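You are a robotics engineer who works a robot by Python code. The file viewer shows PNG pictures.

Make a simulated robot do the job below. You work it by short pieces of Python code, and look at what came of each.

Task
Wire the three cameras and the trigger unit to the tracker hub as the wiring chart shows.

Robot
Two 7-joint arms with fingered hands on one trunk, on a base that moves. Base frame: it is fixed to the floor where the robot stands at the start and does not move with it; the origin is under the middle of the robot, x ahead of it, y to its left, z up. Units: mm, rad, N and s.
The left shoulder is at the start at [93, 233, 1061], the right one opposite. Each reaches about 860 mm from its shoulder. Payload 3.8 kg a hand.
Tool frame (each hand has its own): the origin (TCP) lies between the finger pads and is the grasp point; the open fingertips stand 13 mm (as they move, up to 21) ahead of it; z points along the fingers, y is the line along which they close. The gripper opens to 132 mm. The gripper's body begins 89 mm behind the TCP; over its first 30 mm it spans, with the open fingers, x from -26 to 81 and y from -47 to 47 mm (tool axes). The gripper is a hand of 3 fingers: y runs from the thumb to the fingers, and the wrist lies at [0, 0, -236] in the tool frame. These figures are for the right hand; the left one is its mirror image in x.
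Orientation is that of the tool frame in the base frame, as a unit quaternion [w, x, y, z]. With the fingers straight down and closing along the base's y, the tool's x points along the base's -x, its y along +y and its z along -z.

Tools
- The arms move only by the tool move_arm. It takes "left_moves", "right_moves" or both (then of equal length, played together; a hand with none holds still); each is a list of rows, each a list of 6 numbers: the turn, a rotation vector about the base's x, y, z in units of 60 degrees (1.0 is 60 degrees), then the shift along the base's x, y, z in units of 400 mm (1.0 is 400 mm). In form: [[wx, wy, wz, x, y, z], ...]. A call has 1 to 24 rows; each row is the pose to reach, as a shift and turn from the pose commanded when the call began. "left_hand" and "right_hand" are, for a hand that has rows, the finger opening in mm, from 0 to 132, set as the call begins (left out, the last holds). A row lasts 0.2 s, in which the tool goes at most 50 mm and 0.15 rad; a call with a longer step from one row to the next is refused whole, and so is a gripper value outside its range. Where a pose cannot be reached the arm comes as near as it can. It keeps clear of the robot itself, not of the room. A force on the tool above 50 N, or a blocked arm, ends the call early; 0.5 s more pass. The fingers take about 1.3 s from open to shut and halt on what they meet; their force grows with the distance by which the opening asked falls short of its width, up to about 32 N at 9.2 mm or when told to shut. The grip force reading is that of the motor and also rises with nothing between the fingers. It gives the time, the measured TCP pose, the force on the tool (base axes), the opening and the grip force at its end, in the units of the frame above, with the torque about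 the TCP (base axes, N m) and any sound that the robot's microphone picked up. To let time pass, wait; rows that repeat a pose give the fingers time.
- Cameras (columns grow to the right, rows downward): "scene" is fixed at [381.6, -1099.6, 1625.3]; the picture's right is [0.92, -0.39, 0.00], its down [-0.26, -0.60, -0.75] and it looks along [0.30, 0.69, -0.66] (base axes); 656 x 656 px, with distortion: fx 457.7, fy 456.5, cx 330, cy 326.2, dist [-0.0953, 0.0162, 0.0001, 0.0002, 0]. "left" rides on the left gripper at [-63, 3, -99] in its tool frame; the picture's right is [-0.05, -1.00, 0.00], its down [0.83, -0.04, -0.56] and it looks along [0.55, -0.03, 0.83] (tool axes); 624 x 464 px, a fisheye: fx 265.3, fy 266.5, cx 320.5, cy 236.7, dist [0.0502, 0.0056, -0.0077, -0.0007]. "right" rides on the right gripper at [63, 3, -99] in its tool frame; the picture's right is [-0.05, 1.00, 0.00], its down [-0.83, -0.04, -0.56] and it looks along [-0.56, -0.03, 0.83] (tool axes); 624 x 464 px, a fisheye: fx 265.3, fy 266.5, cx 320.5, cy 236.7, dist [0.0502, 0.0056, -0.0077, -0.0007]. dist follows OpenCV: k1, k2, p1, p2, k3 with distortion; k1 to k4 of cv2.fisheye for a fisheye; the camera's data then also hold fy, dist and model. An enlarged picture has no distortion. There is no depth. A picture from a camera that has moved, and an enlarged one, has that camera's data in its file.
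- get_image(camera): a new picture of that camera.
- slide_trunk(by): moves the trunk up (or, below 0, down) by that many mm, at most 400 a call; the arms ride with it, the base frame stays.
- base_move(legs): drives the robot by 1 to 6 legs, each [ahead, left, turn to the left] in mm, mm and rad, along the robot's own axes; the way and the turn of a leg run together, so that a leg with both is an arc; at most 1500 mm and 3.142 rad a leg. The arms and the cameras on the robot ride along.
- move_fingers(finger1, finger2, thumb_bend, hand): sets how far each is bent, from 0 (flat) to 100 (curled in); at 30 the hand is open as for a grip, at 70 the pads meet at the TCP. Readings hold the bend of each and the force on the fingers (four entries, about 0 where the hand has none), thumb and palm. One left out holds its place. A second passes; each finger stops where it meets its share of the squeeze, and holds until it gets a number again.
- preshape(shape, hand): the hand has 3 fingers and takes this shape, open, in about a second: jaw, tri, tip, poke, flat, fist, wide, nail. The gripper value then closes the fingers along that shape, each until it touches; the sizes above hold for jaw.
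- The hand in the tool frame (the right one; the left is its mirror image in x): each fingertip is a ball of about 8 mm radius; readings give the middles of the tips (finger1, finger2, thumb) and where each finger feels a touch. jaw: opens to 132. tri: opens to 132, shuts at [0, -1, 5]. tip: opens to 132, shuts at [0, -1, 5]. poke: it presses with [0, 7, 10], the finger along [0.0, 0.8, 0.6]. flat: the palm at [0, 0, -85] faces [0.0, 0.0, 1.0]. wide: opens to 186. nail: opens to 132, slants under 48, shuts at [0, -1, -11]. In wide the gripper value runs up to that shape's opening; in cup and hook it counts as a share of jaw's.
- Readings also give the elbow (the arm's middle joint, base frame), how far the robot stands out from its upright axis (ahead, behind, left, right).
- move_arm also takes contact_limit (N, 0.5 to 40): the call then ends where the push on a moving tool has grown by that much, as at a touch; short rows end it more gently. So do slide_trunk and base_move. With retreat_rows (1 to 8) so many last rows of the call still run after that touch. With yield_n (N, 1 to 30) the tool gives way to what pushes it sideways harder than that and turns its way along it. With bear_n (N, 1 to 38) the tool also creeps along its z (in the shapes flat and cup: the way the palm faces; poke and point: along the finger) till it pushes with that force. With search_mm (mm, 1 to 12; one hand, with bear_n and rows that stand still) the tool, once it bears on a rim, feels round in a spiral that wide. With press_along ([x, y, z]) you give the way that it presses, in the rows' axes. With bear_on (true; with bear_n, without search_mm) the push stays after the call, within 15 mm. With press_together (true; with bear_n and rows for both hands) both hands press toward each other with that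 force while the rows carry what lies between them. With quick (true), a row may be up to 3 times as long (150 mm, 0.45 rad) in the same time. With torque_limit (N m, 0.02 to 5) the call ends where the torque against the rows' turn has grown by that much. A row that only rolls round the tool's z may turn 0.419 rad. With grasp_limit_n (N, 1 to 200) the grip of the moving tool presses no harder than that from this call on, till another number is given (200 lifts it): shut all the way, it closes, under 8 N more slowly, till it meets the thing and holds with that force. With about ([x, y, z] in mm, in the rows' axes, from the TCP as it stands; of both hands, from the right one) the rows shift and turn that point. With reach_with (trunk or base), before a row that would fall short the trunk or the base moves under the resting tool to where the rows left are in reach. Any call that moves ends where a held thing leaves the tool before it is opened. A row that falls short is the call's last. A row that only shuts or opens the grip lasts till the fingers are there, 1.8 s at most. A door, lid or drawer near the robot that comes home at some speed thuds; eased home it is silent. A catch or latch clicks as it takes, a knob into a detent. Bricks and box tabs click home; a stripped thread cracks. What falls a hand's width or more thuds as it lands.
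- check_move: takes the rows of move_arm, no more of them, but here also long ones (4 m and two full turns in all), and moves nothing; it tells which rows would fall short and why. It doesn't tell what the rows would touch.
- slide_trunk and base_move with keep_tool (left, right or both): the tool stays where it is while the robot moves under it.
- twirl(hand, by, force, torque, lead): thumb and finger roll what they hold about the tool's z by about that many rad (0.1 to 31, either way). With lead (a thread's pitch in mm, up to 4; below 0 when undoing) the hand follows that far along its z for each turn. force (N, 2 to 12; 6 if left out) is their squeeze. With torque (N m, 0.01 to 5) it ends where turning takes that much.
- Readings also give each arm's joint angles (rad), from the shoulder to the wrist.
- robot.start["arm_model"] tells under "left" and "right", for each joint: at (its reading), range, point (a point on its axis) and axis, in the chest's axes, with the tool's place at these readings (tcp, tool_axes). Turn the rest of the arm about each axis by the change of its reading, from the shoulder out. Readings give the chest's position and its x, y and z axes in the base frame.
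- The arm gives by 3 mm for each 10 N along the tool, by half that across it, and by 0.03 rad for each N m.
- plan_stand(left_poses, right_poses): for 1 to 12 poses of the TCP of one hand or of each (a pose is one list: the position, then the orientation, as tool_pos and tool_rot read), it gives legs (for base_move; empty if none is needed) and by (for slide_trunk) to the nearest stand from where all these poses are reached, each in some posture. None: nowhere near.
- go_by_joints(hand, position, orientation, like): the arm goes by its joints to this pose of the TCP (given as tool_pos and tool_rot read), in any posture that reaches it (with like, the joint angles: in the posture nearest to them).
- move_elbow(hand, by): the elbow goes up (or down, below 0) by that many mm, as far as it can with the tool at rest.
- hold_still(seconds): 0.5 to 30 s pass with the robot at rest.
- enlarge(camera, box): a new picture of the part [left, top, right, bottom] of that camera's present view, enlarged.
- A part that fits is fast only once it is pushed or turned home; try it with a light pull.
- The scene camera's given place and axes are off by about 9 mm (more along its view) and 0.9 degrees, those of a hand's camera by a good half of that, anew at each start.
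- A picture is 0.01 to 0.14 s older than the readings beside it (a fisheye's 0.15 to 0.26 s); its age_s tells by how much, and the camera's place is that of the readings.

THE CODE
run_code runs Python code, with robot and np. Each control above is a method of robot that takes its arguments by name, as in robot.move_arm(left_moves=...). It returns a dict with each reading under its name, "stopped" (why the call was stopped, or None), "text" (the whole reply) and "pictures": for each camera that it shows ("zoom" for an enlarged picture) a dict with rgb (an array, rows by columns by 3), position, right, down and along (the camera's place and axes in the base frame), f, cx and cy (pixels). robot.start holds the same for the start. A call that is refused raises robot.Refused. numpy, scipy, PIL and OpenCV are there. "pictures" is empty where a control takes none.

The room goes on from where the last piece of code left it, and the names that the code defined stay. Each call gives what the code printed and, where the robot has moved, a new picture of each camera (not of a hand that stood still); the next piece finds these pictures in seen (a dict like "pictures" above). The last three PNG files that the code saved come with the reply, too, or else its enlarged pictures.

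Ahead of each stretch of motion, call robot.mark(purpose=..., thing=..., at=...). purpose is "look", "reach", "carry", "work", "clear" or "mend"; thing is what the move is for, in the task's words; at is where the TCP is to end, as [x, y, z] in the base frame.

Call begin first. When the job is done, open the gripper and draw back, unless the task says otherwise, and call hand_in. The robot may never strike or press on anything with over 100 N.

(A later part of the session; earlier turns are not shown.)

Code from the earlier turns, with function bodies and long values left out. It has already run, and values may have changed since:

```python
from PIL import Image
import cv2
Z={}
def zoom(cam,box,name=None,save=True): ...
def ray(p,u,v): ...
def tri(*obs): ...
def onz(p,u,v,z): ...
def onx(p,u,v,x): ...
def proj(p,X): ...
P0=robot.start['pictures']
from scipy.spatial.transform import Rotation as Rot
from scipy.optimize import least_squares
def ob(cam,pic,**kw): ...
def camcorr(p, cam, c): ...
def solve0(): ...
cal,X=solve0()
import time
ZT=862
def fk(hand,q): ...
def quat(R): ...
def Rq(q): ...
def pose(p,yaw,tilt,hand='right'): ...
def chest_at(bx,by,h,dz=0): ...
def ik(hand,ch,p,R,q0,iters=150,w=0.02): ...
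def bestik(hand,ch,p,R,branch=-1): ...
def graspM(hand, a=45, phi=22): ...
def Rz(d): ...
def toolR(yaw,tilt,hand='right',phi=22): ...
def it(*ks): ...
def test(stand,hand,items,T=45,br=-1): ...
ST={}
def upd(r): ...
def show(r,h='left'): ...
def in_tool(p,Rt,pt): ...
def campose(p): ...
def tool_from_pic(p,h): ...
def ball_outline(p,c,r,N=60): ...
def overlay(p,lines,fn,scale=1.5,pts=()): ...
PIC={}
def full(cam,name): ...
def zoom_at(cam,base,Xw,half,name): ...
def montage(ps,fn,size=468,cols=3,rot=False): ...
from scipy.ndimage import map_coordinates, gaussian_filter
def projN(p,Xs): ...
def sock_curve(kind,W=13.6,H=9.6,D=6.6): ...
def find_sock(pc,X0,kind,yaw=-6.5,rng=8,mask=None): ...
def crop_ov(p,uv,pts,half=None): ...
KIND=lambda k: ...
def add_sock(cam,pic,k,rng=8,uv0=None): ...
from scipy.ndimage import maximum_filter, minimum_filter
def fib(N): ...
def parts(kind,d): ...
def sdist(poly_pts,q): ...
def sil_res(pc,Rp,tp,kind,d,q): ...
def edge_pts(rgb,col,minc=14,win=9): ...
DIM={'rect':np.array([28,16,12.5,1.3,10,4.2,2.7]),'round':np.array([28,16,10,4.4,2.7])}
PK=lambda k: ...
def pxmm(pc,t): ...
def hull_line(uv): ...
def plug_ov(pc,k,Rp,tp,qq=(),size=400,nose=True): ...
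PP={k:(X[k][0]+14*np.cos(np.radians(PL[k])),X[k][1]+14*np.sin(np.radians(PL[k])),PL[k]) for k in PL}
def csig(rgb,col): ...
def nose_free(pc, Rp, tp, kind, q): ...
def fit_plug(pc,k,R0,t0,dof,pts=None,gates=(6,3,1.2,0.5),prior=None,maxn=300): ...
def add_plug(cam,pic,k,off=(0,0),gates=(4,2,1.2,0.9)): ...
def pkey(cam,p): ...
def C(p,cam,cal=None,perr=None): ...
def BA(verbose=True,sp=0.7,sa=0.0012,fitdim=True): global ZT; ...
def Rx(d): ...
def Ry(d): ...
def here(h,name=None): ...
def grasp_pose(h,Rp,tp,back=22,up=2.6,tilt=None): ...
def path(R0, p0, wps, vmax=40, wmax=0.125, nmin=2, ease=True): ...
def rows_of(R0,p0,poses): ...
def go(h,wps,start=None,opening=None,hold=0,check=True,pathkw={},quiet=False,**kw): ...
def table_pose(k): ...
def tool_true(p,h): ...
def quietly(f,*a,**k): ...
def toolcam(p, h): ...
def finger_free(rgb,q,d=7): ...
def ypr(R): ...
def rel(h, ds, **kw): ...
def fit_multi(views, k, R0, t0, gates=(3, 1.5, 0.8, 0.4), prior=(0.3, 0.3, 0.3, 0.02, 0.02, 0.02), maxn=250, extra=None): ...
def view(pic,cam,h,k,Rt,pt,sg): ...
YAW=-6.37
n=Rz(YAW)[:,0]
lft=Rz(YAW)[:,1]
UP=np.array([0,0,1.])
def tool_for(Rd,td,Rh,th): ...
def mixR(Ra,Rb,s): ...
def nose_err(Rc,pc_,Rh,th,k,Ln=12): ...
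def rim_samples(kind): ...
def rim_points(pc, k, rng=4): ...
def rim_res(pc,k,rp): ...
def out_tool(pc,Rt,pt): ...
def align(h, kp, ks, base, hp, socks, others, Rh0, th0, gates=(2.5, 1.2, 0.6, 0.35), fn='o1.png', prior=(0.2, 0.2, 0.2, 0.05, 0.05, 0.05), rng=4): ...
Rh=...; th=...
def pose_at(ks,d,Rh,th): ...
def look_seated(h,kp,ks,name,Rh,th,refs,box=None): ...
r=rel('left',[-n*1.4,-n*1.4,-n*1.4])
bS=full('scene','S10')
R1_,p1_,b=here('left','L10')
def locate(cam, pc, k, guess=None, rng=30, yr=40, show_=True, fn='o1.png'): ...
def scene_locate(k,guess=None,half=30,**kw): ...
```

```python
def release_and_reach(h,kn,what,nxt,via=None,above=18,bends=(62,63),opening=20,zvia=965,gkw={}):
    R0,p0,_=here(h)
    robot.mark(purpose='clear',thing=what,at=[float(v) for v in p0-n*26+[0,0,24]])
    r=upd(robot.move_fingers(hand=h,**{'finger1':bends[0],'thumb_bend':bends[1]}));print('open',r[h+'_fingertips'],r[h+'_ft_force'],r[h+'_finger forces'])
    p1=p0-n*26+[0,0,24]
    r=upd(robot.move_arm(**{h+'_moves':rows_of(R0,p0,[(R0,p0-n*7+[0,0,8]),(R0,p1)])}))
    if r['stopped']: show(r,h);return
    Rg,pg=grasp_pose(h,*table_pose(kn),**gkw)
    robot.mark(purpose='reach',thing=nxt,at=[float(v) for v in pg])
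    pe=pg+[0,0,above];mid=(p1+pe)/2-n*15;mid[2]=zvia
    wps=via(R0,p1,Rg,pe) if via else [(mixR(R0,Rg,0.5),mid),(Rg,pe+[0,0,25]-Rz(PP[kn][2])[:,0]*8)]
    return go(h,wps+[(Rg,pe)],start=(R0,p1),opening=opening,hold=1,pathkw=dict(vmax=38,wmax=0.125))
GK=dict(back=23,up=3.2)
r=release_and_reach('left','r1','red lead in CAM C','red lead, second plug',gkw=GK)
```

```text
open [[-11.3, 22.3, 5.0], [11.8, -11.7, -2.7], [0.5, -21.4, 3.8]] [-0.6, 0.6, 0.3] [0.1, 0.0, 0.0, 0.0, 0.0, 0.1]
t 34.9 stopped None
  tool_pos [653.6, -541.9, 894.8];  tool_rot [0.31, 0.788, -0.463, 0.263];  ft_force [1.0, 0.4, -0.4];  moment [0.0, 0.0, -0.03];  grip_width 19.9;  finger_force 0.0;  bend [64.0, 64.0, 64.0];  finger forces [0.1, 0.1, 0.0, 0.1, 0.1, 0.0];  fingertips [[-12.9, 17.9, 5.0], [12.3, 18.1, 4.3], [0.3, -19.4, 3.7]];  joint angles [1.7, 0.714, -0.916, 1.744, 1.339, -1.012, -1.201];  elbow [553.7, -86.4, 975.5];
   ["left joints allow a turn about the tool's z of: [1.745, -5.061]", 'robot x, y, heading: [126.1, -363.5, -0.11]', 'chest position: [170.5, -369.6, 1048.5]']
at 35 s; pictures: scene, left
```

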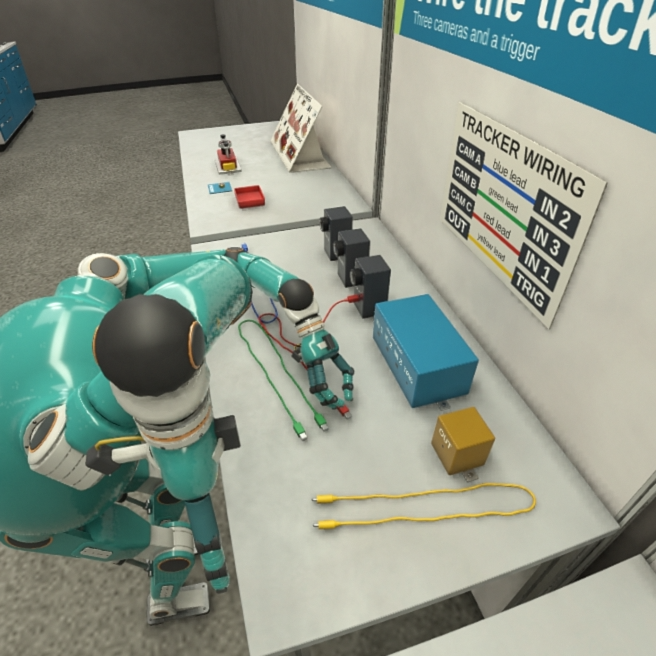

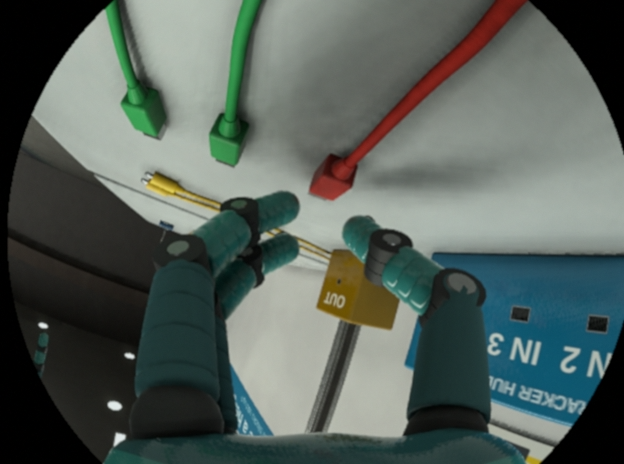

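```python
def fix_pose(h,name,plugs,socks,fn='o1.png',gates=(3,1.5,0.8,0.5)):
    Rt0,pt0,b=here(h,name);V=[];RP=[]
    for k in plugs:
        Rp,tp=table_pose(k);p=zoom_at(h,b,tp-Rp[:,0]*16,42,name+'_'+k);tc=toolcam(p,h);V.append((tc,k,finger_free(tc['rgb'],edge_pts(tc['rgb'],k[0],minc=10),5)))
    for k in socks:
        p=zoom_at(h,b,X[k],39,name+'_'+k);tc=toolcam(p,h);rp=rim_points(out_tool(tc,Rt0,pt0),k,5)
        if rp is not None and len(rp[0])>=10: RP.append((tc,k,rp))
    def un(x): return Rot.from_rotvec(x[3:6]/500).as_matrix()@Rt0,pt0+x[:3]
    def plp(i,x):
        Rp,tp=table_pose(V[i][1]);d=x[6+3*i:9+3*i];return Rz(d[2])@Rp,tp+[d[0],d[1],0]
    def one(i,x,q):
        pc=out_tool(V[i][0],*un(x));R,t=plp(i,x);kind=PK(V[i][1]);return sil_res(pc,R,t,kind,DIM[kind],q)/pxmm(pc,t)
    x=np.zeros(6+3*len(V))
    for g in gates:
        Q=[]
        for i in range(len(V)):
            q=nose_free(out_tool(V[i][0],*un(x)),*plp(i,x),PK(V[i][1]),V[i][2]);qq=q[np.abs(one(i,x,q))<g];Q.append(qq[::max(1,len(qq)//150)])
        def f_(x):
            r=[np.arcsinh(one(i,x,Q[i])/(g/3))*(g/3)/0.8 for i in range(len(V)) if len(Q[i])]
            r+=[np.arcsinh(rim_res(out_tool(tc,*un(x)),k,rp)/(g/3))*(g/3)/1.0 for tc,k,rp in RP]
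            return np.concatenate(r+[x[:3]/1.2,x[3:6]/500/0.0015,x[6:]/0.5])
        s=least_squares(f_,x);x=s.x
    sd=np.sqrt(np.diag(np.linalg.inv(s.jac.T@s.jac)));Rt,pt=un(x)
    print('pose err',x[:3],np.degrees(x[3:6]/500),'sd',sd[:3],'plug err',x[6:],[(len(Q[i]),round(float(np.sqrt(np.mean(one(i,x,Q[i])**2))),2)) for i in range(len(V))],[(k,len(rp[0]),round(float(np.sqrt(np.mean(rim_res(out_tool(tc,Rt,pt),k,rp)**2))),2)) for tc,k,rp in RP])
    if fn: montage([plug_ov(out_tool(V[i][0],Rt,pt),V[i][1],*plp(i,x),Q[i],450) for i in range(len(V))],fn,450)
    return Rt,pt,(plp(0,x) if V else None)
Rc,pc_,(Rp,tp)=fix_pose('left','L11',['r1','g2'],['IN3','IN2'])
Rg,pg=grasp_pose('left',Rp,tp,**GK);print(pg-pc_,np.degrees(Rot.from_matrix(Rg@Rc.T).as_rotvec()))
bS=full('scene','S11');p=zoom_at('scene',bS,X['C']-n*15,24,'S11_s');Image.fromarray(p['rgb']).save('o2.png')
```

```text
pose err [0.03 1.28 3.79] [ 0.01 -0.    0.05] sd [0.34 0.25 0.16] plug err [ 0.11  0.62 -0.05  0.06 -0.13 -0.14] [(163, 0.14), (173, 0.21)] [('IN3', 56, 0.16), ('IN2', 56, 0.21)]
[  0.45   2.51 -20.85] [-0.2   0.17 -0.1 ]
at 35 s; pictures: o1.png, o2.png
```

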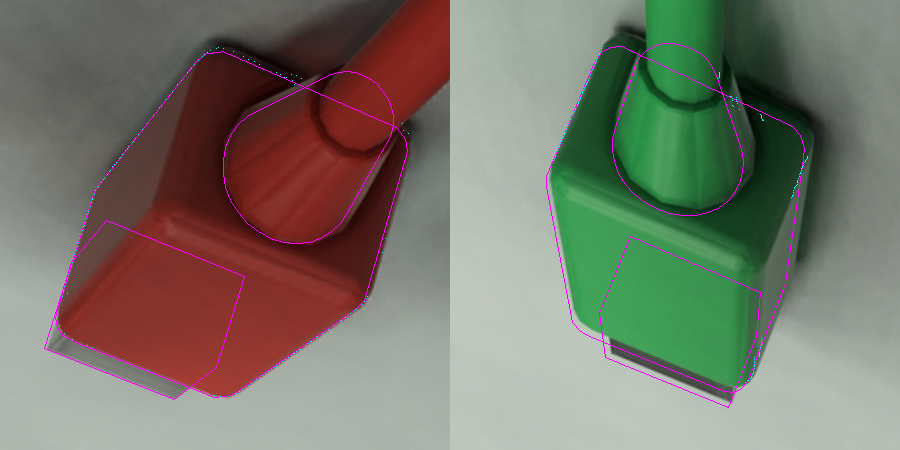

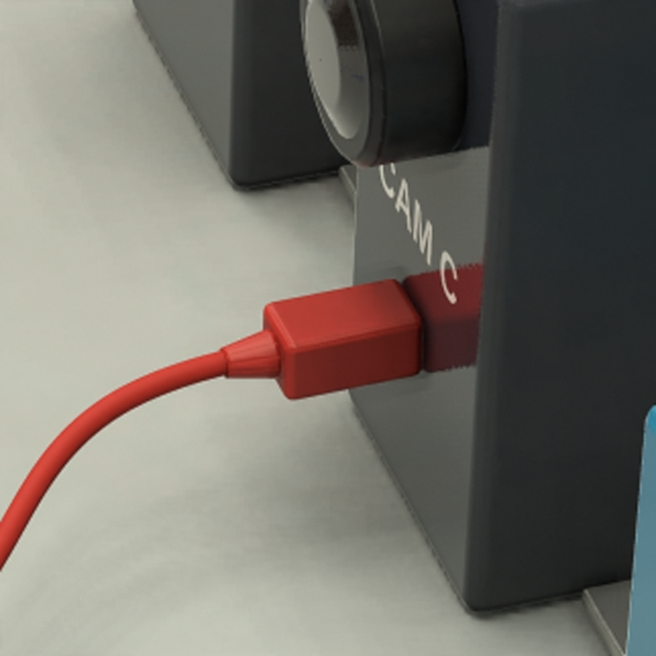

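```python
print(PIC['L11']['position'],PIC['L11']['age_s'],pc_)
r=upd(robot.hold_still(seconds=0.5));show(r)
Rc,pc_,(Rp,tp)=fix_pose('left','L12',['r1','g2'],['IN3','IN2'],fn=None);print(PIC['L12']['position'],pc_)
Rg,pg=grasp_pose('left',Rp,tp,**GK);print(pg-pc_,np.degrees(Rot.from_matrix(Rg@Rc.T).as_rotvec()))
p=zoom('scene',[305,365,375,435],'S12');pc=C(p,'scene')
overlay(pc,[ball_outline(pc,pc_+Rc@np.array(c),8) for c in ST['left_fingertips']],'o3.png',1.2)
```

```text
[ 608.9 -435.4  919.3] 0.23 [ 651.59 -541.02  900.04]
t 35.4 stopped None
  tool_pos [653.8, -541.6, 895.3];  tool_rot [0.309, 0.788, -0.463, 0.263];  ft_force [0.5, -0.2, -0.3];  moment [-0.02, 0.0, -0.01];  grip_width 19.9;  finger_force 0.2;  bend [64.0, 64.0, 64.0];  finger forces [0.1, 0.0, 0.0, 0.1, 0.0, 0.1];  fingertips [[-12.9, 17.9, 5.0], [12.3, 18.1, 4.3], [0.3, -19.4, 3.7]];  joint angles [1.7, 0.714, -0.915, 1.744, 1.339, -1.012, -1.199];  elbow [550.2, -86.6, 978.2];
   ['robot x, y, heading: [126.1, -363.5, -0.11]', 'chest position: [170.4, -369.7, 1048.5]']
pose err [-0.4   0.25 -0.56] [ 0.02 -0.01  0.01] sd [0.34 0.24 0.15] plug err [ 0.08  0.15 -0.07  0.06 -0.03 -0.03] [(168, 0.13), (200, 0.19)] [('IN3', 56, 0.14), ('IN2', 56, 0.17)]
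[ 608.9 -435.1  919.8] [ 651.34 -541.68  896.18]
[  0.69   2.7  -16.99] [-0.21  0.19 -0.16]
at 35 s; pictures: scene, o3.png
```

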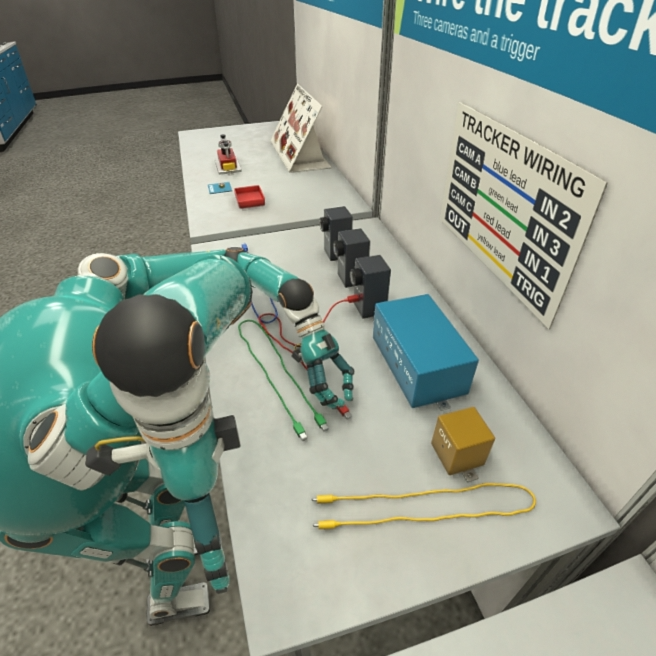

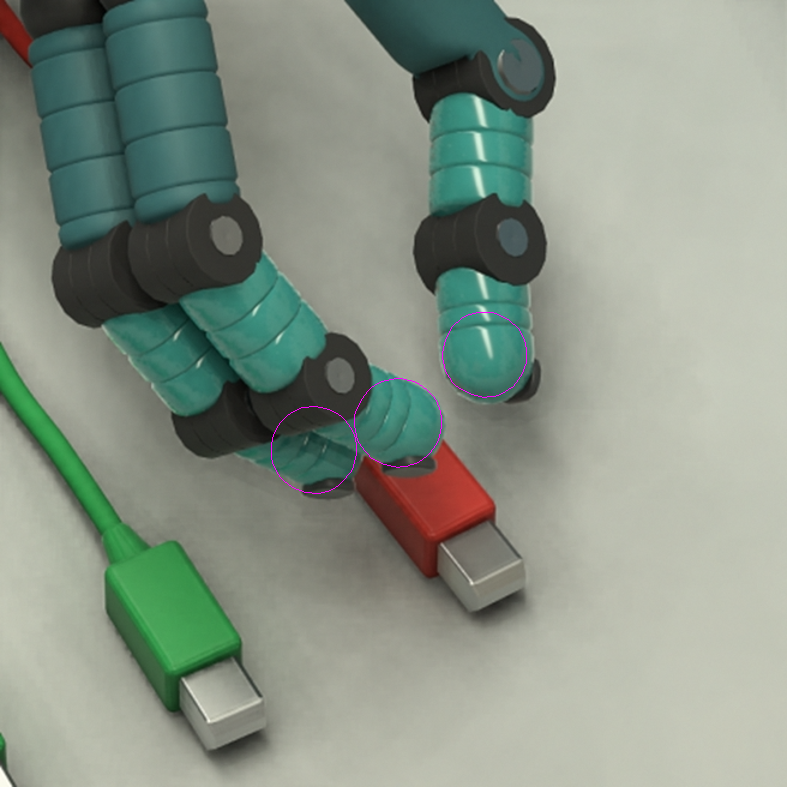

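```python
RH_NOM={'left':(Rh.copy(),th.copy())}
def descend_close(h,k,Rc,pc_,Rg,pg,sink=0.6,**kw):
    poses=path(Rc,pc_,[(Rg,pg)],vmax=7,nmin=3,ease=False)
    r=upd(robot.move_arm(**{h+'_moves':rows_of(Rc,pc_,poses)},contact_limit=4));print('down',r['stopped'],r[h+'_ft_force'],r[h+'_finger forces'])
    if r['stopped'] and 'row %d'%len(poses) not in r['stopped']: show(r,h);return None
    r=rel(h,[[0,0,-sink*0.7],[0,0,-sink],[0,0,-sink],[0,0,-sink]],**{h+'_hand':0},**kw);show(r,h);return r
r=descend_close('left','r1',Rc,pc_,Rg,pg)
def peek(h,name,k,box=None):
    R1_,p1_,b=here(h,name);zoom(h,box or ([272,183,352,263] if h=='left' else BOXR),name+'_f');bS=full('scene','S'+name);zoom_at('scene',bS,p1_,30,name+'_s')
    montage([Z[name+'_f'],Z[name+'_s']],'o1.png',560);return R1_,p1_
R1_,p1_=peek('left','L13','r1')
```

```text
down None [0.8, -1.0, 2.1] [0.0, 0.0, 0.0, 0.0, 1.8, 0.1]
t 38.0 stopped None
  tool_pos [653.7, -536.1, 878.0];  tool_rot [0.312, 0.788, -0.459, 0.264];  ft_force [0.2, -0.5, 2.3];  moment [0.01, 0.01, -0.01];  grip_width 8.4;  finger_force 14.3;  bend [66.0, 76.0, 67.0];  finger forces [16.1, 0.0, 0.0, 0.1, 17.6, 0.0];  fingertips [[-11.9, 14.9, 4.9], [11.9, -2.4, -0.3], [0.5, -10.2, 1.2]];  joint angles [1.674, 0.728, -0.941, 1.751, 1.332, -0.969, -1.21];  elbow [551.8, -79.0, 970.5];
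   ["left joints allow a turn about the tool's z of: [1.745, -5.061]", 'robot x, y, heading: [126.1, -363.5, -0.11]', 'chest position: [170.4, -369.6, 1048.5]']
at 38 s; pictures: scene, left, o1.png
```

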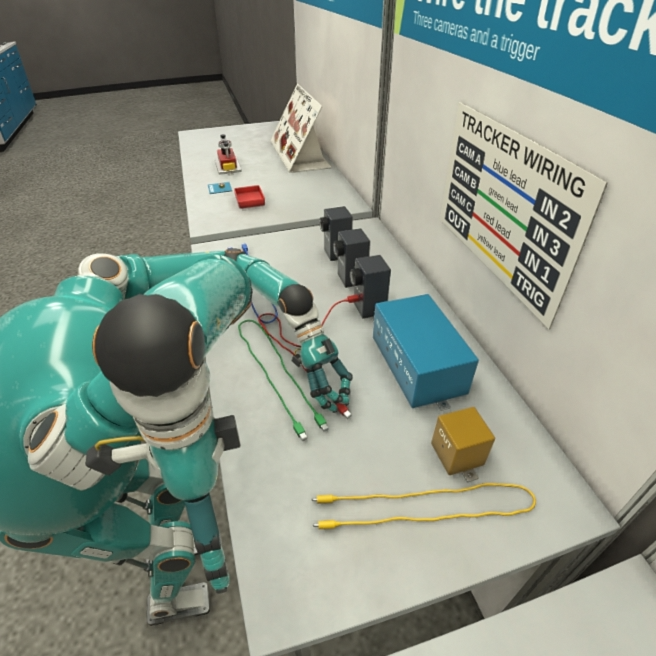

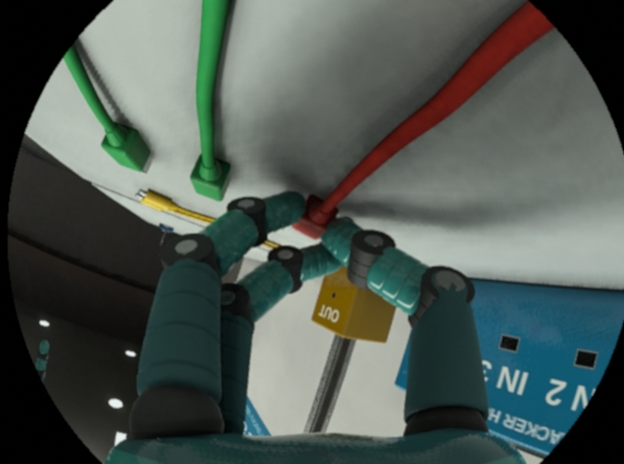

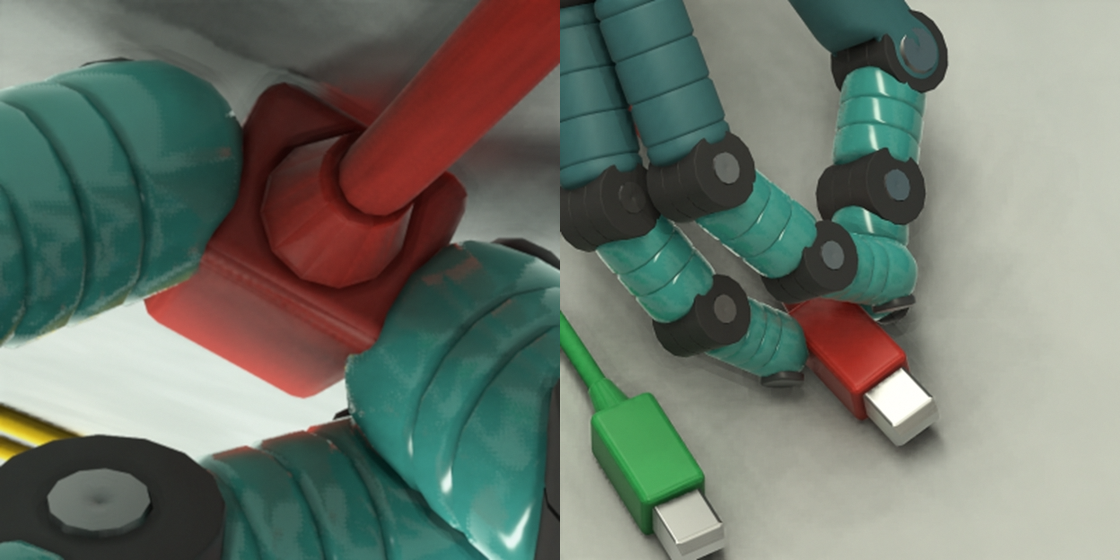

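```python
Rh,th=RH_NOM['left']
Rq_,tq_,info,ims=fit_multi([view(Z['L13_f'],'left','left','r1',R1_,p1_,0.01),view(Z['L13_s'],'scene','left','r1',R1_,p1_,1.0)],'r1',Rh,th)
print(info,ypr(R1_@Rq_),[Rq_.T@(np.array(c)-tq_) for c in ST['left_fingertips']])
th=th+Rh[:,0]*1.2
Rt,pt=pose_at('IN1',29,Rh,th);print(pt)
robot.mark(purpose='carry',thing='red lead, plug for IN 1',at=[float(v) for v in pt])
wps=[(R1_,p1_+[0,0,18]),(mixR(R1_,Rt,0.2),p1_+[8,18,52]),(mixR(R1_,Rt,0.88),pt-n*34+[0,-18,16]),(Rt,pt)]
r=go('left',wps,start=(R1_,p1_),hold=3,pathkw=dict(vmax=30,wmax=0.12))
def look_align(h,kp,ks,name,Rh,th,refs,box=None,others=(),**kw):
    R1_,p1_,b=here(h,name);zoom(h,box or ([272,183,352,263] if h=='left' else BOXR),name+'_f');bS=full('scene','S'+name);zoom_at('scene',bS,X[ks]-n*30,28,name+'_s')
    for k in refs: zoom_at(h,b,X[k],39,name+'_'+k)
    return align(h,kp,ks,name,name+'_f',[(name+'_f',ks)]+[(name+'_'+k,k) for k in refs],[('scene',name+'_s')]+list(others),Rh,th,**kw)
Rh,th,Rc,pc_=look_align('left','r1','IN1','L14',Rh,th,['IN3','TRIG'])
```

```text
{'rms': [0.17, 0.15], 'n': [312, 295], 'sd': array([0.62, 0.12, 0.14, 0.51, 0.41, 0.31]), 'off': array([ 0.  , -0.  , -0.  , -0.87,  1.28,  1.75])} [-80.14  -8.62   9.89] [array([-25.17, -14.39,   7.28]), array([-15.73,  12.08,  17.43]), array([-25.08,  13.85,   7.31])]
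[ 761.12 -390.8   916.41]
t 41.5 stopped None
  tool_pos [760.7, -390.6, 912.7];  tool_rot [0.132, 0.912, 0.123, 0.368];  ft_force [0.1, -0.2, -0.8];  moment [-0.03, 0.03, -0.01];  grip_width 6.1;  finger_force 14.5;  bend [66.0, 75.0, 68.0];  finger forces [10.1, 0.0, 0.0, 0.1, 11.1, 0.0];  fingertips [[-11.9, 13.9, 5.0], [11.6, -1.9, 0.8], [-0.1, -10.8, 3.2]];  joint angles [1.745, 0.791, -0.937, 1.883, 0.698, -1.588, 0.113];  elbow [555.1, -70.6, 997.8];
   ["left joints allow a turn about the tool's z of: [4.014, -4.189]", 'robot x, y, heading: [126.1, -363.5, -0.11]', 'chest position: [170.1, -369.2, 1046.9]']
nose-socket [-18.02   3.29  -4.14] sd [0.32 0.23 0.17] ypr err [6.75 1.23 8.29] | moved in hand [-0.26  2.75 -0.16] [8.21 1.77 6.84] | pose err [-0.17 -0.35 -0.48]
  rms [(238, 0.18), (168, 1.01)] [('IN1', 37, 0.1), ('IN3', 56, 0.19), ('TRIG', 48, 0.21)] [-0.03 -0.26 -0.27]
at 42 s; pictures: scene, left, o1.png
```

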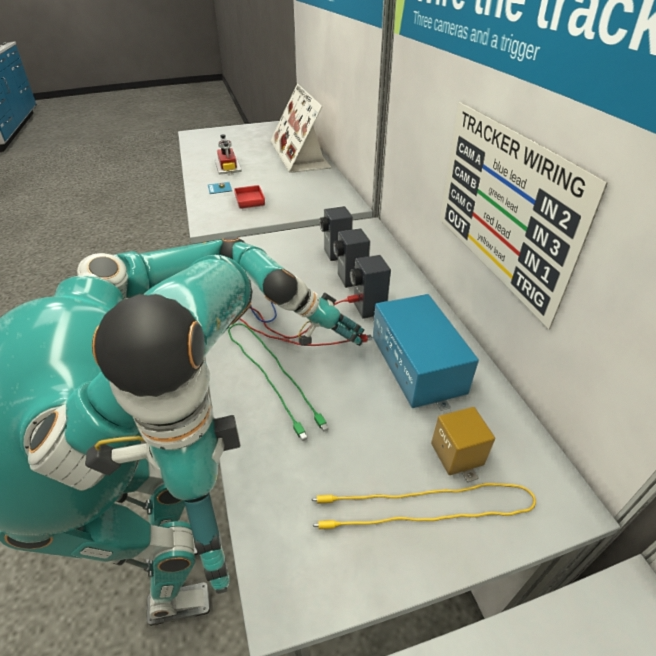

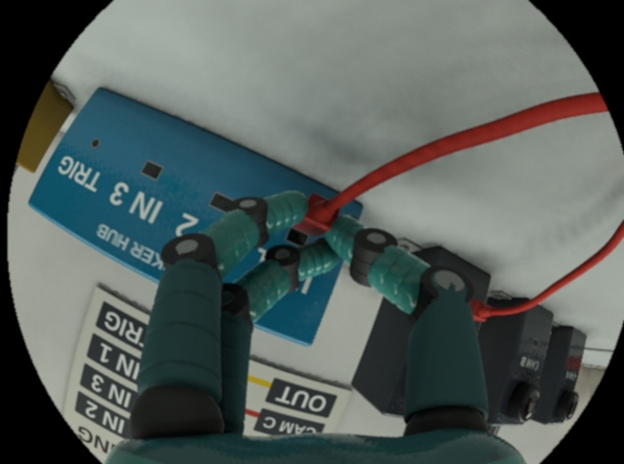

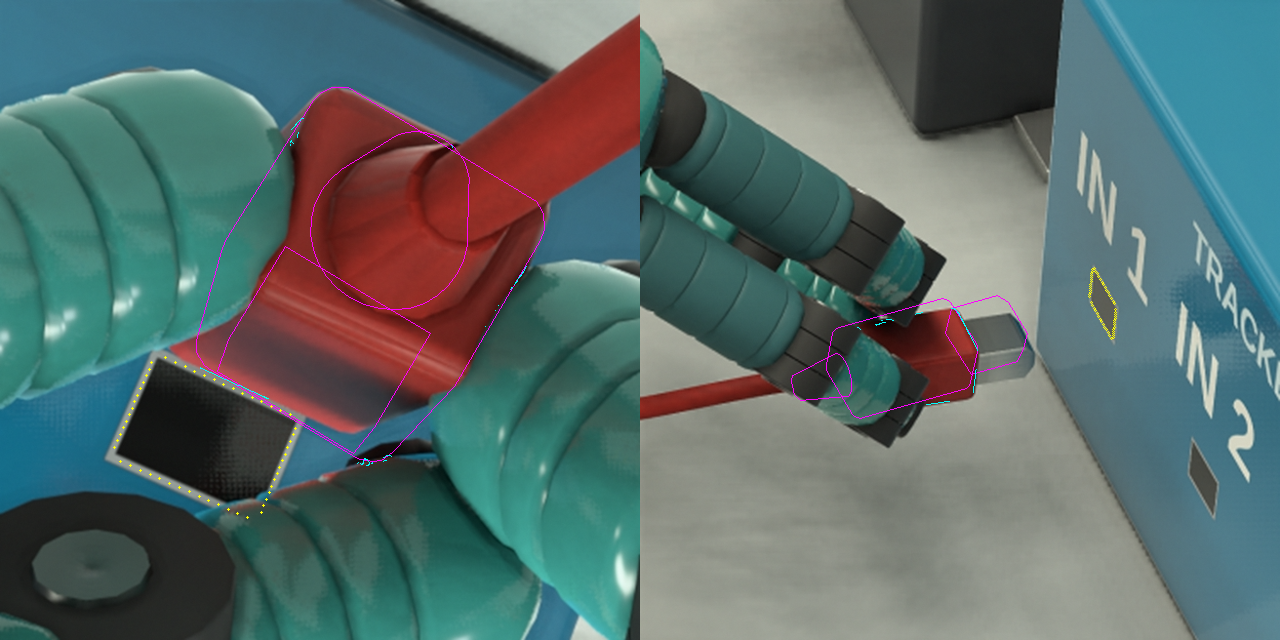

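```python
def clean_pts(rgb,col,d):
    q=finger_free(rgb,edge_pts(rgb,col,minc=10),d)
    # keep only points next to a solid patch of the plug's colour
    s=gaussian_filter(csig(rgb,col),1.0);hi=maximum_filter(s,9)
    return q[hi[q[:,1].astype(int),q[:,0].astype(int)]>24]
def prefit(h,kp,base,hp,others,Rh0,th0,N=24,seed=0):
    kind=PK(kp);Rt0,pt0=tool_from_pic(PIC[base],h);hc=toolcam(Z[hp],h);rs=np.random.RandomState(seed)
    V=[(hc,clean_pts(hc['rgb'],kp[0],5),0.01)]
    for cam,pic in others:
        pc=in_tool(C(Z[pic],cam),Rt0,pt0);V.append((pc,clean_pts(pc['rgb'],kp[0],4),1.0))
    out=[]
    for i in range(N):
        piv=np.array([-22,0,3.]);D=Rot.from_euler('ZYX',rs.randn(3)*[2.5,5,3]*(i>0),degrees=True).as_matrix();R0=Rh0@D;t0=th0+Rh0@(piv-D@piv+rs.randn(3)*[1.5,0.7,1.2]*(i>0))
        x=np.zeros(6+3*len(V))
        def pose(x): return R0@Rot.from_rotvec(x[3:6]/50).as_matrix(),t0+R0@x[:3]
        def one(j,x,q):
            R,t=pose(x);return sil_res(V[j][0],R,t+x[6+3*j:9+3*j],kind,DIM[kind],q)/pxmm(V[j][0],t0)
        for g in(2.5,1.2,0.6):
            Q=[]
            for j,(pc,q,sg) in enumerate(V):
                R,t=pose(x);q1=nose_free(pc,R,t+x[6+3*j:9+3*j],kind,q);qq=q1[np.abs(one(j,x,q1))<g];Q.append(qq[::max(1,len(qq)//50)])
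            f_=lambda x:np.concatenate([np.arcsinh(one(j,x,Q[j])/(g/3))*(g/3)/0.25 for j in range(len(V)) if len(Q[j])]+[x[6+3*j:9+3*j]/V[j][2] for j in range(len(V))]+[x[:6]*0.15])
            x=least_squares(f_,x,max_nfev=6).x
        sc_=sum(np.exp(-(one(j,x,V[j][1])/0.2)**2).sum()/pxmm(V[j][0],t0) for j in range(len(V)))-0.5*np.sum(x[9:]**2)
        out.append((sc_,*pose(x)))
    out.sort(key=lambda a:-a[0]);print('starts',[(round(a[0],1),ypr(Rh0.T@a[1]).round(1).tolist()) for a in out[:4]])
    return out[0][1],out[0][2]
import inspect
_edge=edge_pts
def align2(h,kp,ks,name,Rh0,th0,refs,others=None,N=16,**kw):
    global edge_pts
    others=[('scene',name+'_s')] if others is None else others
    Rh1,th1=prefit(h,kp,name,name+'_f',others,Rh0,th0,N)
    return align(h,kp,ks,name,name+'_f',[(name+'_f',ks)]+[(name+'_'+k,k) for k in refs],others,Rh1,th1,gates=(1.5,0.8,0.5,0.3),**kw)
t0=time.time()
Rh,th,Rc,pc_=align2('left','r1','IN1','L14',*RH_NOM['left'],['IN3','TRIG']);print(time.time()-t0,[Rh.T@(np.array(c)-th) for c in ST['left_fingertips']])
```

```text
starts [(np.float64(56.9), [-2.4, 1.3, -0.9]), (np.float64(56.8), [-2.3, 1.3, -0.8]), (np.float64(56.8), [-2.3, 1.3, -0.8]), (np.float64(56.7), [-2.3, 1.4, -0.9])]
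nose-socket [-13.18  -1.87  -5.28] sd [0.74 0.31 0.22] ypr err [-3.45 -0.49 -0.93] | moved in hand [ 2.48  0.29 -0.44] [-0.07 -1.74 -0.88] | pose err [-0.25 -0.24 -0.36]
  rms [(295, 0.08), (129, 0.16)] [('IN1', 37, 0.1), ('IN3', 56, 0.19), ('TRIG', 48, 0.19)] [0.03 0.15 0.15]
10.713695287704468 [array([-27.56, -15.36,   5.05]), array([-20.08,   9.  ,  18.09]), array([-28.4 ,  12.04,   6.12])]
at 42 s; pictures: o1.png
```

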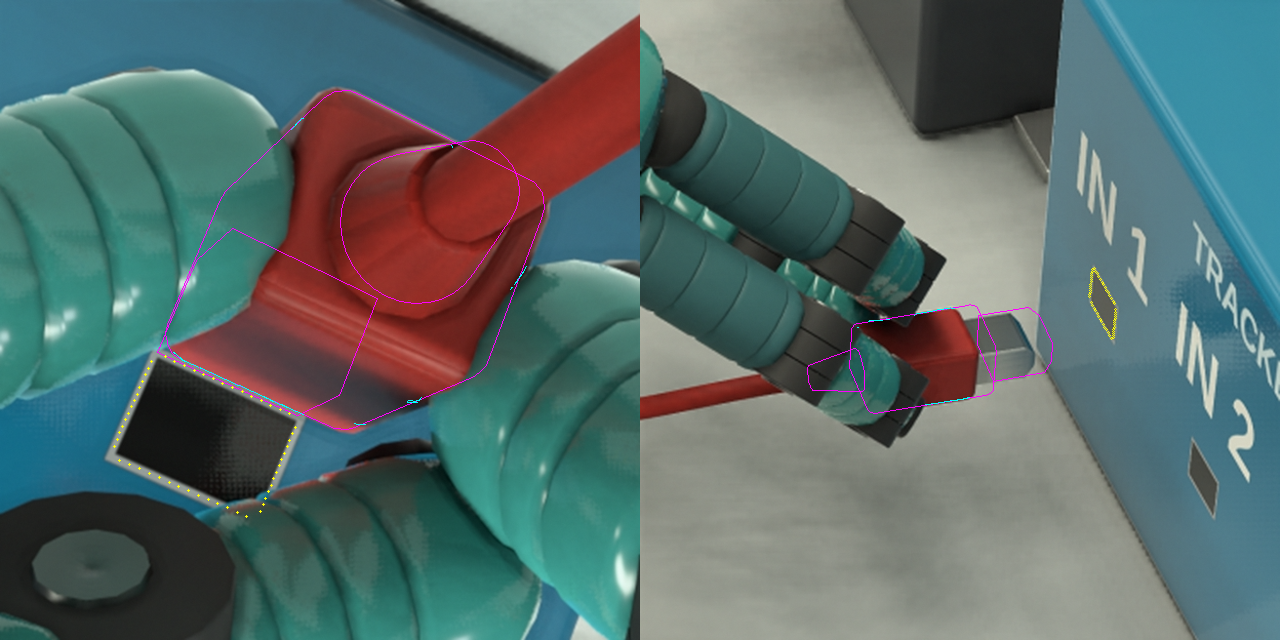

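```python
def finger_free(rgb,q,d=7):
    a=np.stack([gaussian_filter(rgb[...,i].astype(float),1.5) for i in range(3)],-1);R,G,B=a[...,0],a[...,1],a[...,2]
    t=(G-R>16)&(B-R>12)&(B-G<5)&(B-R>0.55*(G-R))
    t=cv2.morphologyEx(t.astype(np.uint8),cv2.MORPH_OPEN,np.ones((7,7),np.uint8))
    dt=cv2.distanceTransform((1-t).astype(np.uint8),cv2.DIST_L2,3)
    return q[dt[q[:,1].astype(int),q[:,0].astype(int)]>d]
Rh,th,Rc,pc_=align2('left','r1','IN1','L14',*RH_NOM['left'],['IN3','TRIG']);print([Rh.T@(np.array(c)-th) for c in ST['left_fingertips']])
```

```text
starts [(np.float64(87.6), [-2.0, 1.2, -1.1]), (np.float64(87.4), [-1.9, 1.1, -1.0]), (np.float64(87.4), [-2.0, 1.2, -1.0]), (np.float64(87.0), [-1.9, 1.3, -1.1])]
nose-socket [-17.73  -1.86  -4.81] sd [0.28 0.3  0.13] ypr err [-2.05  1.51 -0.85] | moved in hand [-0.56 -0.09  0.1 ] [0.26 0.35 0.16] | pose err [-0.39 -0.28 -0.39]
  rms [(223, 0.06), (239, 0.08)] [('IN1', 37, 0.1), ('IN3', 56, 0.16), ('TRIG', 48, 0.19)] [-0.07 -0.02 -0.06]
[array([-23.65, -14.24,   3.28]), array([-16.03,   9.96,  16.55]), array([-23.86,  13.17,   4.29])]
at 42 s; pictures: o1.png
```

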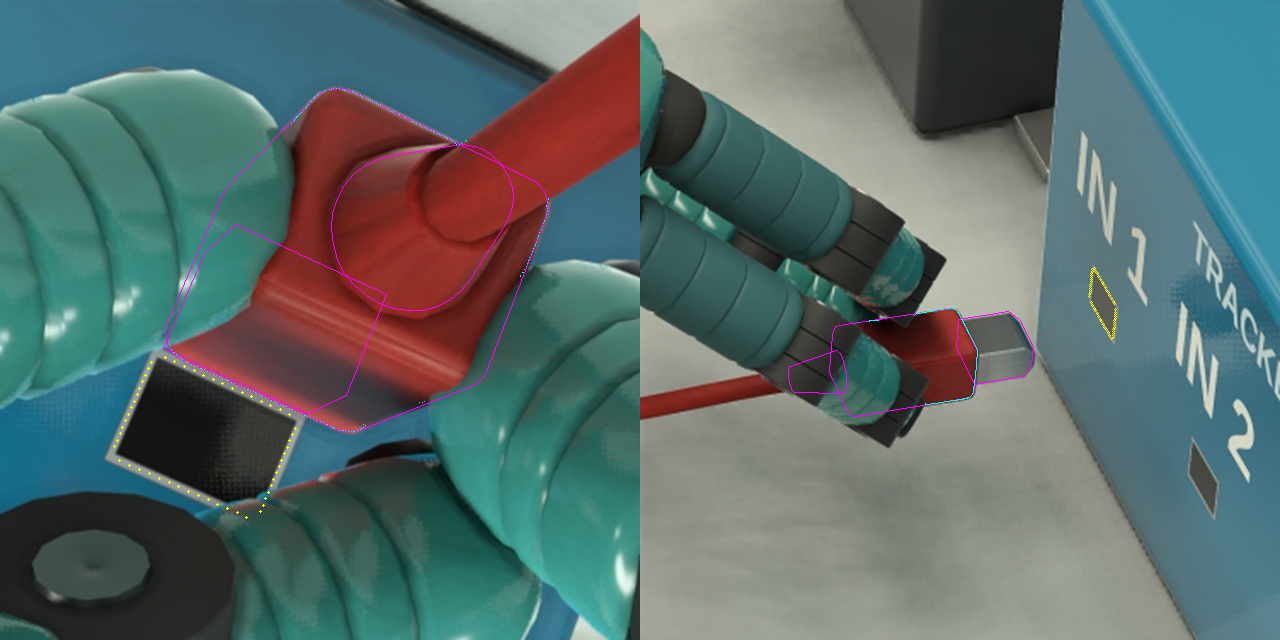

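```python
def insert(h,ks,what,Rh,th,Rc,pc_,Ln=13,deep=-6,lim2=22):
    Ra,pa=pose_at(ks,Ln+5,Rh,th);_,pb=pose_at(ks,Ln-5,Rh,th);_,pd=pose_at(ks,deep,Rh,th)
    robot.mark(purpose='work',thing=what,at=[float(v) for v in pose_at(ks,0,Rh,th)[1]])
    poses=path(Rc,pc_,[(Ra,pa)],vmax=5,wmax=0.04,ease=False)+[(Ra,pa+(pb-pa)*s) for s in(0.25,0.5,0.75,1)]
    r=upd(robot.move_arm(**{h+'_moves':rows_of(Rc,pc_,poses)},contact_limit=7));print('enter',r['stopped'],r[h+'_ft_force'],r.get('heard'))
    if r['stopped'] or -np.dot(r[h+'_ft_force'],n)>4.5: show(r,h);return False
    N=int(np.ceil(np.linalg.norm(pd-pb)/2.3));r=rel(h,[(pd-pb)*s for s in np.linspace(0,1,N+1)[1:]],contact_limit=lim2);show(r,h)
    return 'snap' in r['text']
ok=insert('left','IN1','red lead into IN 1',Rh,th,Rc,pc_);print(ok)
def peek2(h,name,ks):
    R1_,p1_,b=here(h,name);zoom(h,[272,183,352,263] if h=='left' else BOXR,name+'_f');bS=full('scene','S'+name);zoom_at('scene',bS,X[ks]-n*15,26,name+'_s')
    montage([Z[name+'_f'],Z[name+'_s']],'o1.png',600);return R1_,p1_
peek2('left','L15','IN1')
```

```text
enter None [-2.3, 0.6, -0.5] None
t 45.3 stopped None
  tool_pos [789.0, -394.3, 916.2];  tool_rot [0.122, 0.908, 0.133, 0.377];  ft_force [-16.5, 3.2, -1.2];  moment [-0.06, 0.11, -0.03];  grip_width 5.8;  finger_force 32.1;  bend [67.0, 77.0, 68.0];  finger forces [22.2, 0.1, 0.0, 0.0, 32.1, 0.0];  fingertips [[-11.9, 13.9, 5.0], [12.2, -6.2, -1.0], [0.0, -9.9, 3.0]];  joint angles [1.775, 0.752, -0.948, 1.752, 0.677, -1.552, 0.07];  elbow [559.0, -82.1, 1005.4];
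   ["left joints allow a turn about the tool's z of: [3.84, -4.189]", 'robot x, y, heading: [126.1, -363.5, -0.11]', 'chest position: [168.4, -368.6, 1047.8]']
False
at 45 s; pictures: scene, left, o1.png
```

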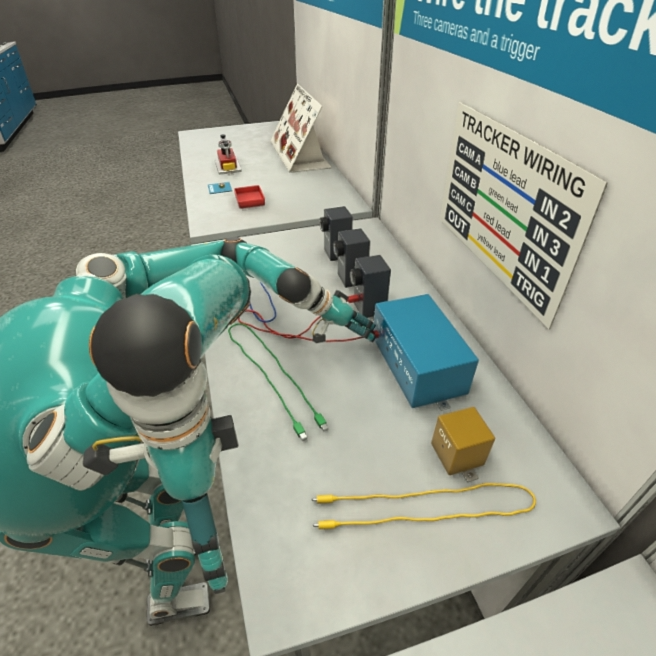

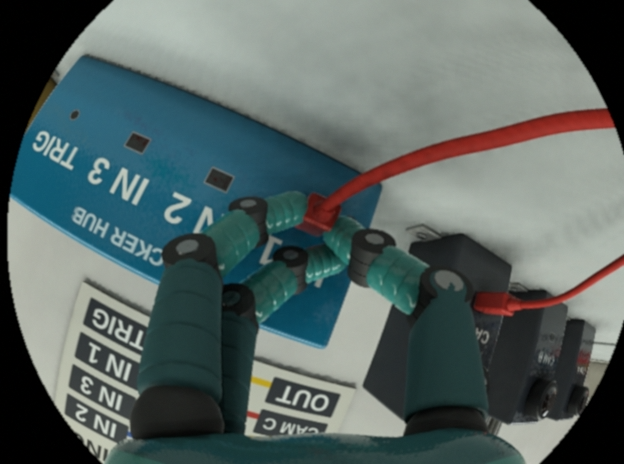

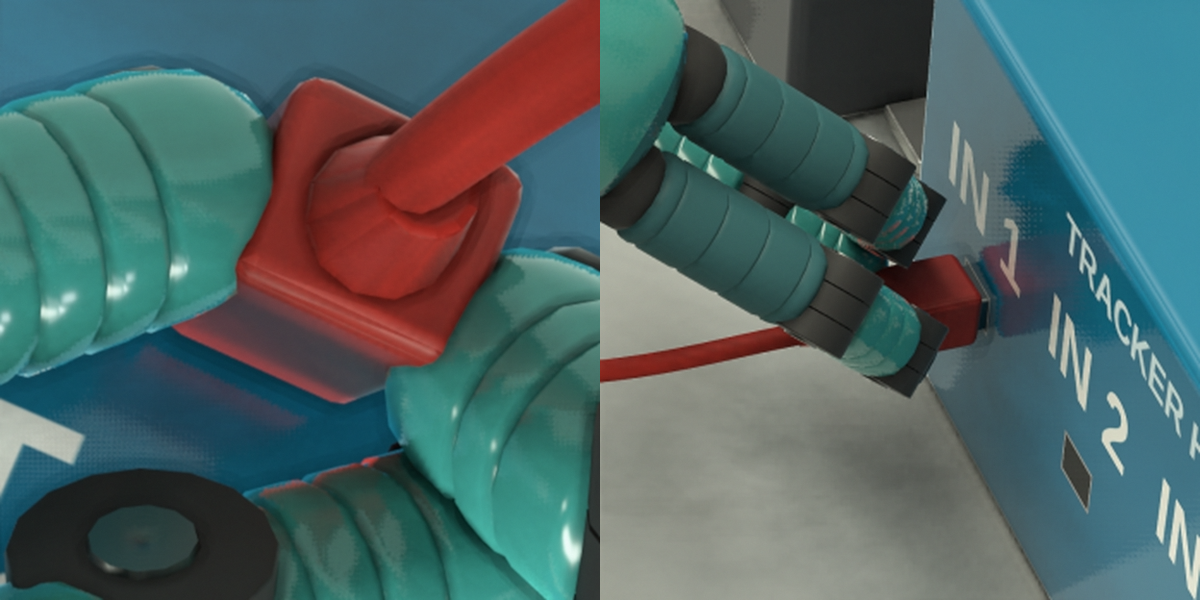

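```python
for k in('IN2','IN3'): zoom_at('left',PIC['L15'],X[k],39,'L15_'+k)
Rh8,th8,Rc,pc_=align('left','r1','IN1','L15','L15_f',[('L15_IN2','IN2'),('L15_IN3','IN3')],[('scene','L15_s')],Rh,th-Rh[:,0]*1.5)
print([Rh8.T@(np.array(c)-th8) for c in ST['left_fingertips']])
```

```text
nose-socket [10.81  0.12 -0.35] sd [0.3  0.38 0.22] ypr err [2.16 2.24 0.09] | moved in hand [-0.28  0.89 -0.28] [0.28 1.36 2.53] | pose err [-0.83  0.17 -0.22]
  rms [(219, 0.08), (278, 0.12)] [('IN2', 56, 0.13), ('IN3', 56, 0.15)] [-0.02  0.   -0.02]
[array([-22.59, -14.14,   3.1 ]), array([-16.09,  14.08,  16.59]), array([-21.51,  12.49,   4.49])]
at 45 s; pictures: o1.png
```

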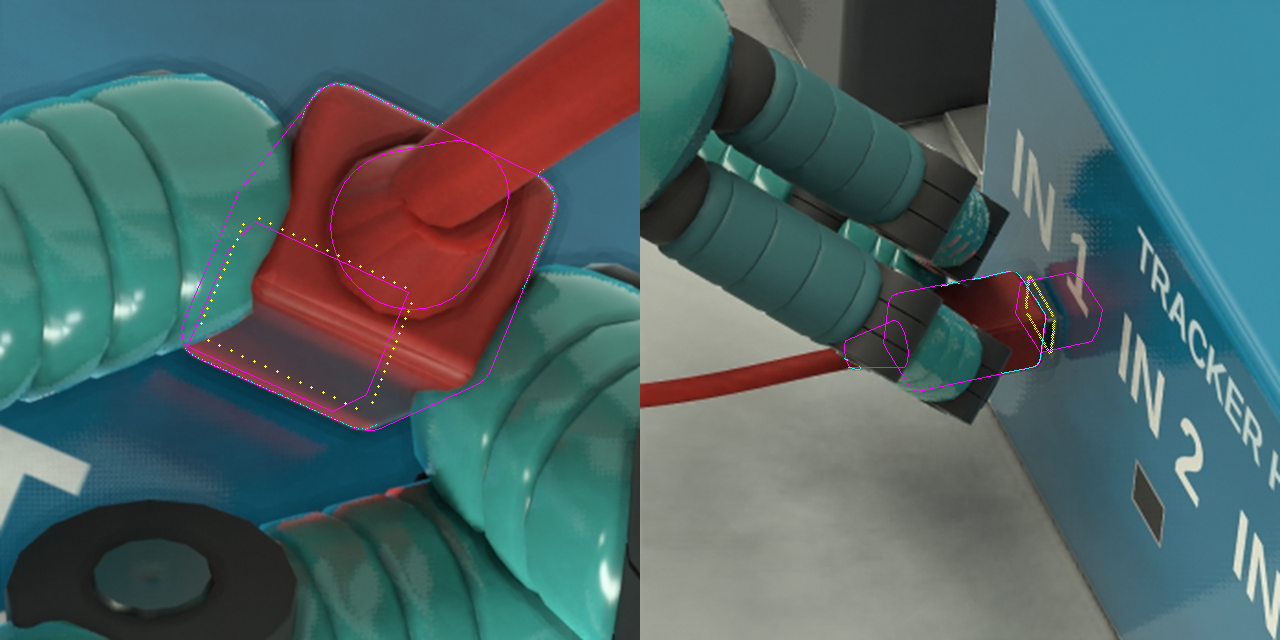

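```python
s_=lft*0.9-UP*0.9
r=rel('left',[s_+n*0.5,s_+n*1.7,s_+n*2.9,s_+n*4.0],contact_limit=11);show(r)
peek2('left','L16','IN1')
```

```text
t 46.4 stopped None
  tool_pos [792.7, -393.7, 916.7];  tool_rot [0.122, 0.909, 0.131, 0.376];  ft_force [-17.5, 3.3, -1.7];  moment [-0.05, 0.12, -0.12];  grip_width 5.7;  finger_force 32.0;  bend [66.0, 77.0, 68.0];  finger forces [23.7, 0.1, 0.1, 0.0, 33.0, 0.0];  fingertips [[-11.9, 13.9, 5.0], [12.2, -6.2, -1.0], [0.1, -8.8, 2.0]];  joint angles [1.775, 0.754, -0.946, 1.744, 0.681, -1.543, 0.058];  elbow [559.0, -81.5, 1001.0];
   ["left joints allow a turn about the tool's z of: [3.84, -4.189]", 'robot x, y, heading: [126.0, -363.5, -0.11]', 'chest position: [168.0, -368.6, 1047.8]', 'heard: snap']
at 46 s; pictures: scene, o1.png
```

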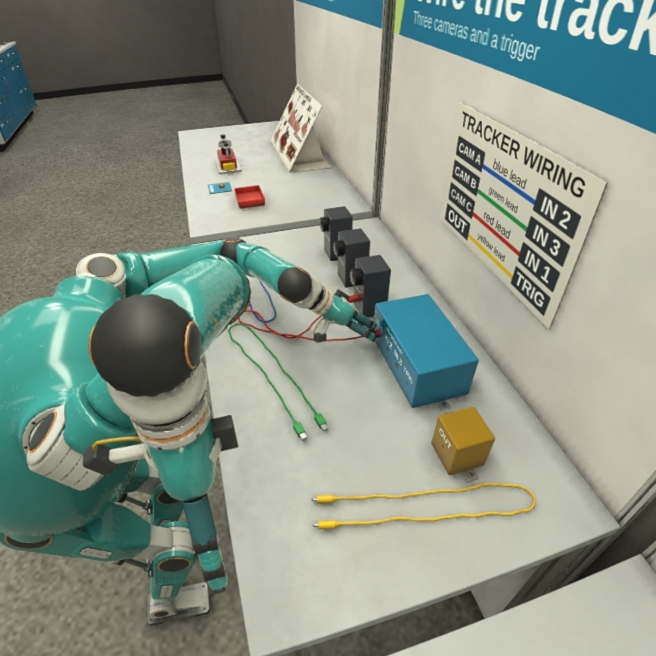

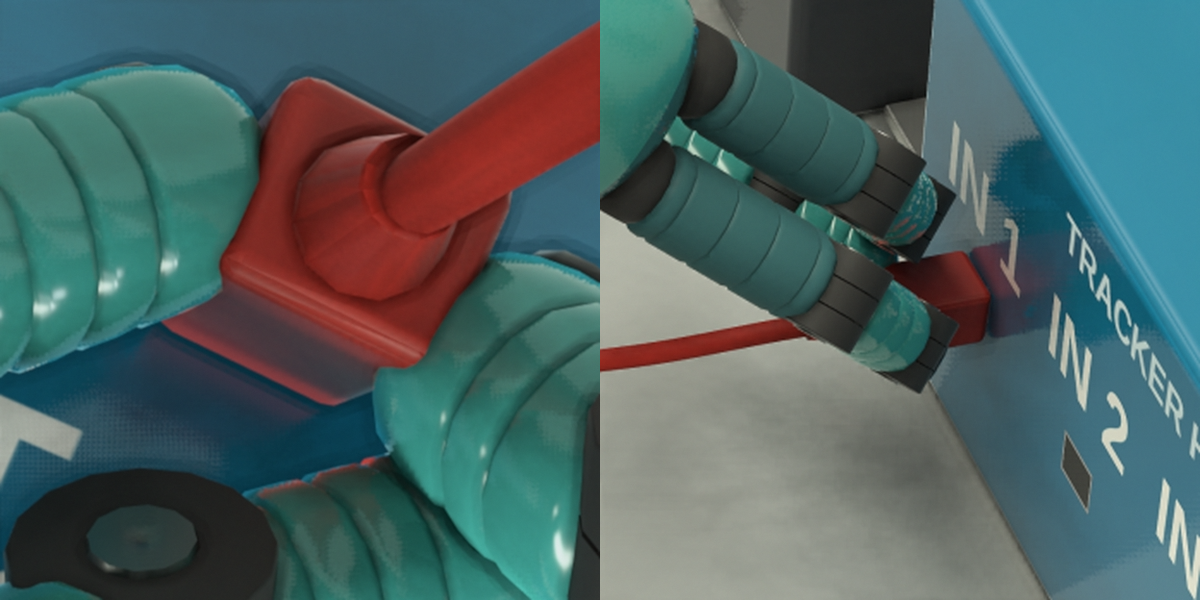

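```python
def light_pull(h,extra=2.2,k=2.5):
    F=-np.dot(ST[h+'_ft_force'],n);d=F/k+extra
    r=rel(h,[-n*d*0.5,-n*d,-n*d,-n*d]);print('pull %.1f mm: %.1f N'%(d,np.dot(r[h+'_ft_force'],n)),r[h+'_ft_force'],r['stopped'],[l for l in r['text'].split('\n') if 'heard' in l]);return r
r=light_pull('left')
bS=full('scene','S17');p=zoom_at('scene',bS,X['IN1']-n*15,26,'S17_s')
montage([p,scene_locate('g2',rng=18),scene_locate('g1',rng=18)],'o1.png',450)
```

```text
pull 9.3 mm: -3.4 N [-3.6, -1.2, -1.2] None []
g2 [ 597.34 -571.58  -85.45] n 538 rms 0.11
g1 [ 549.31 -575.71  -85.47] n 532 rms 0.12
at 47 s; pictures: scene, o1.png
```

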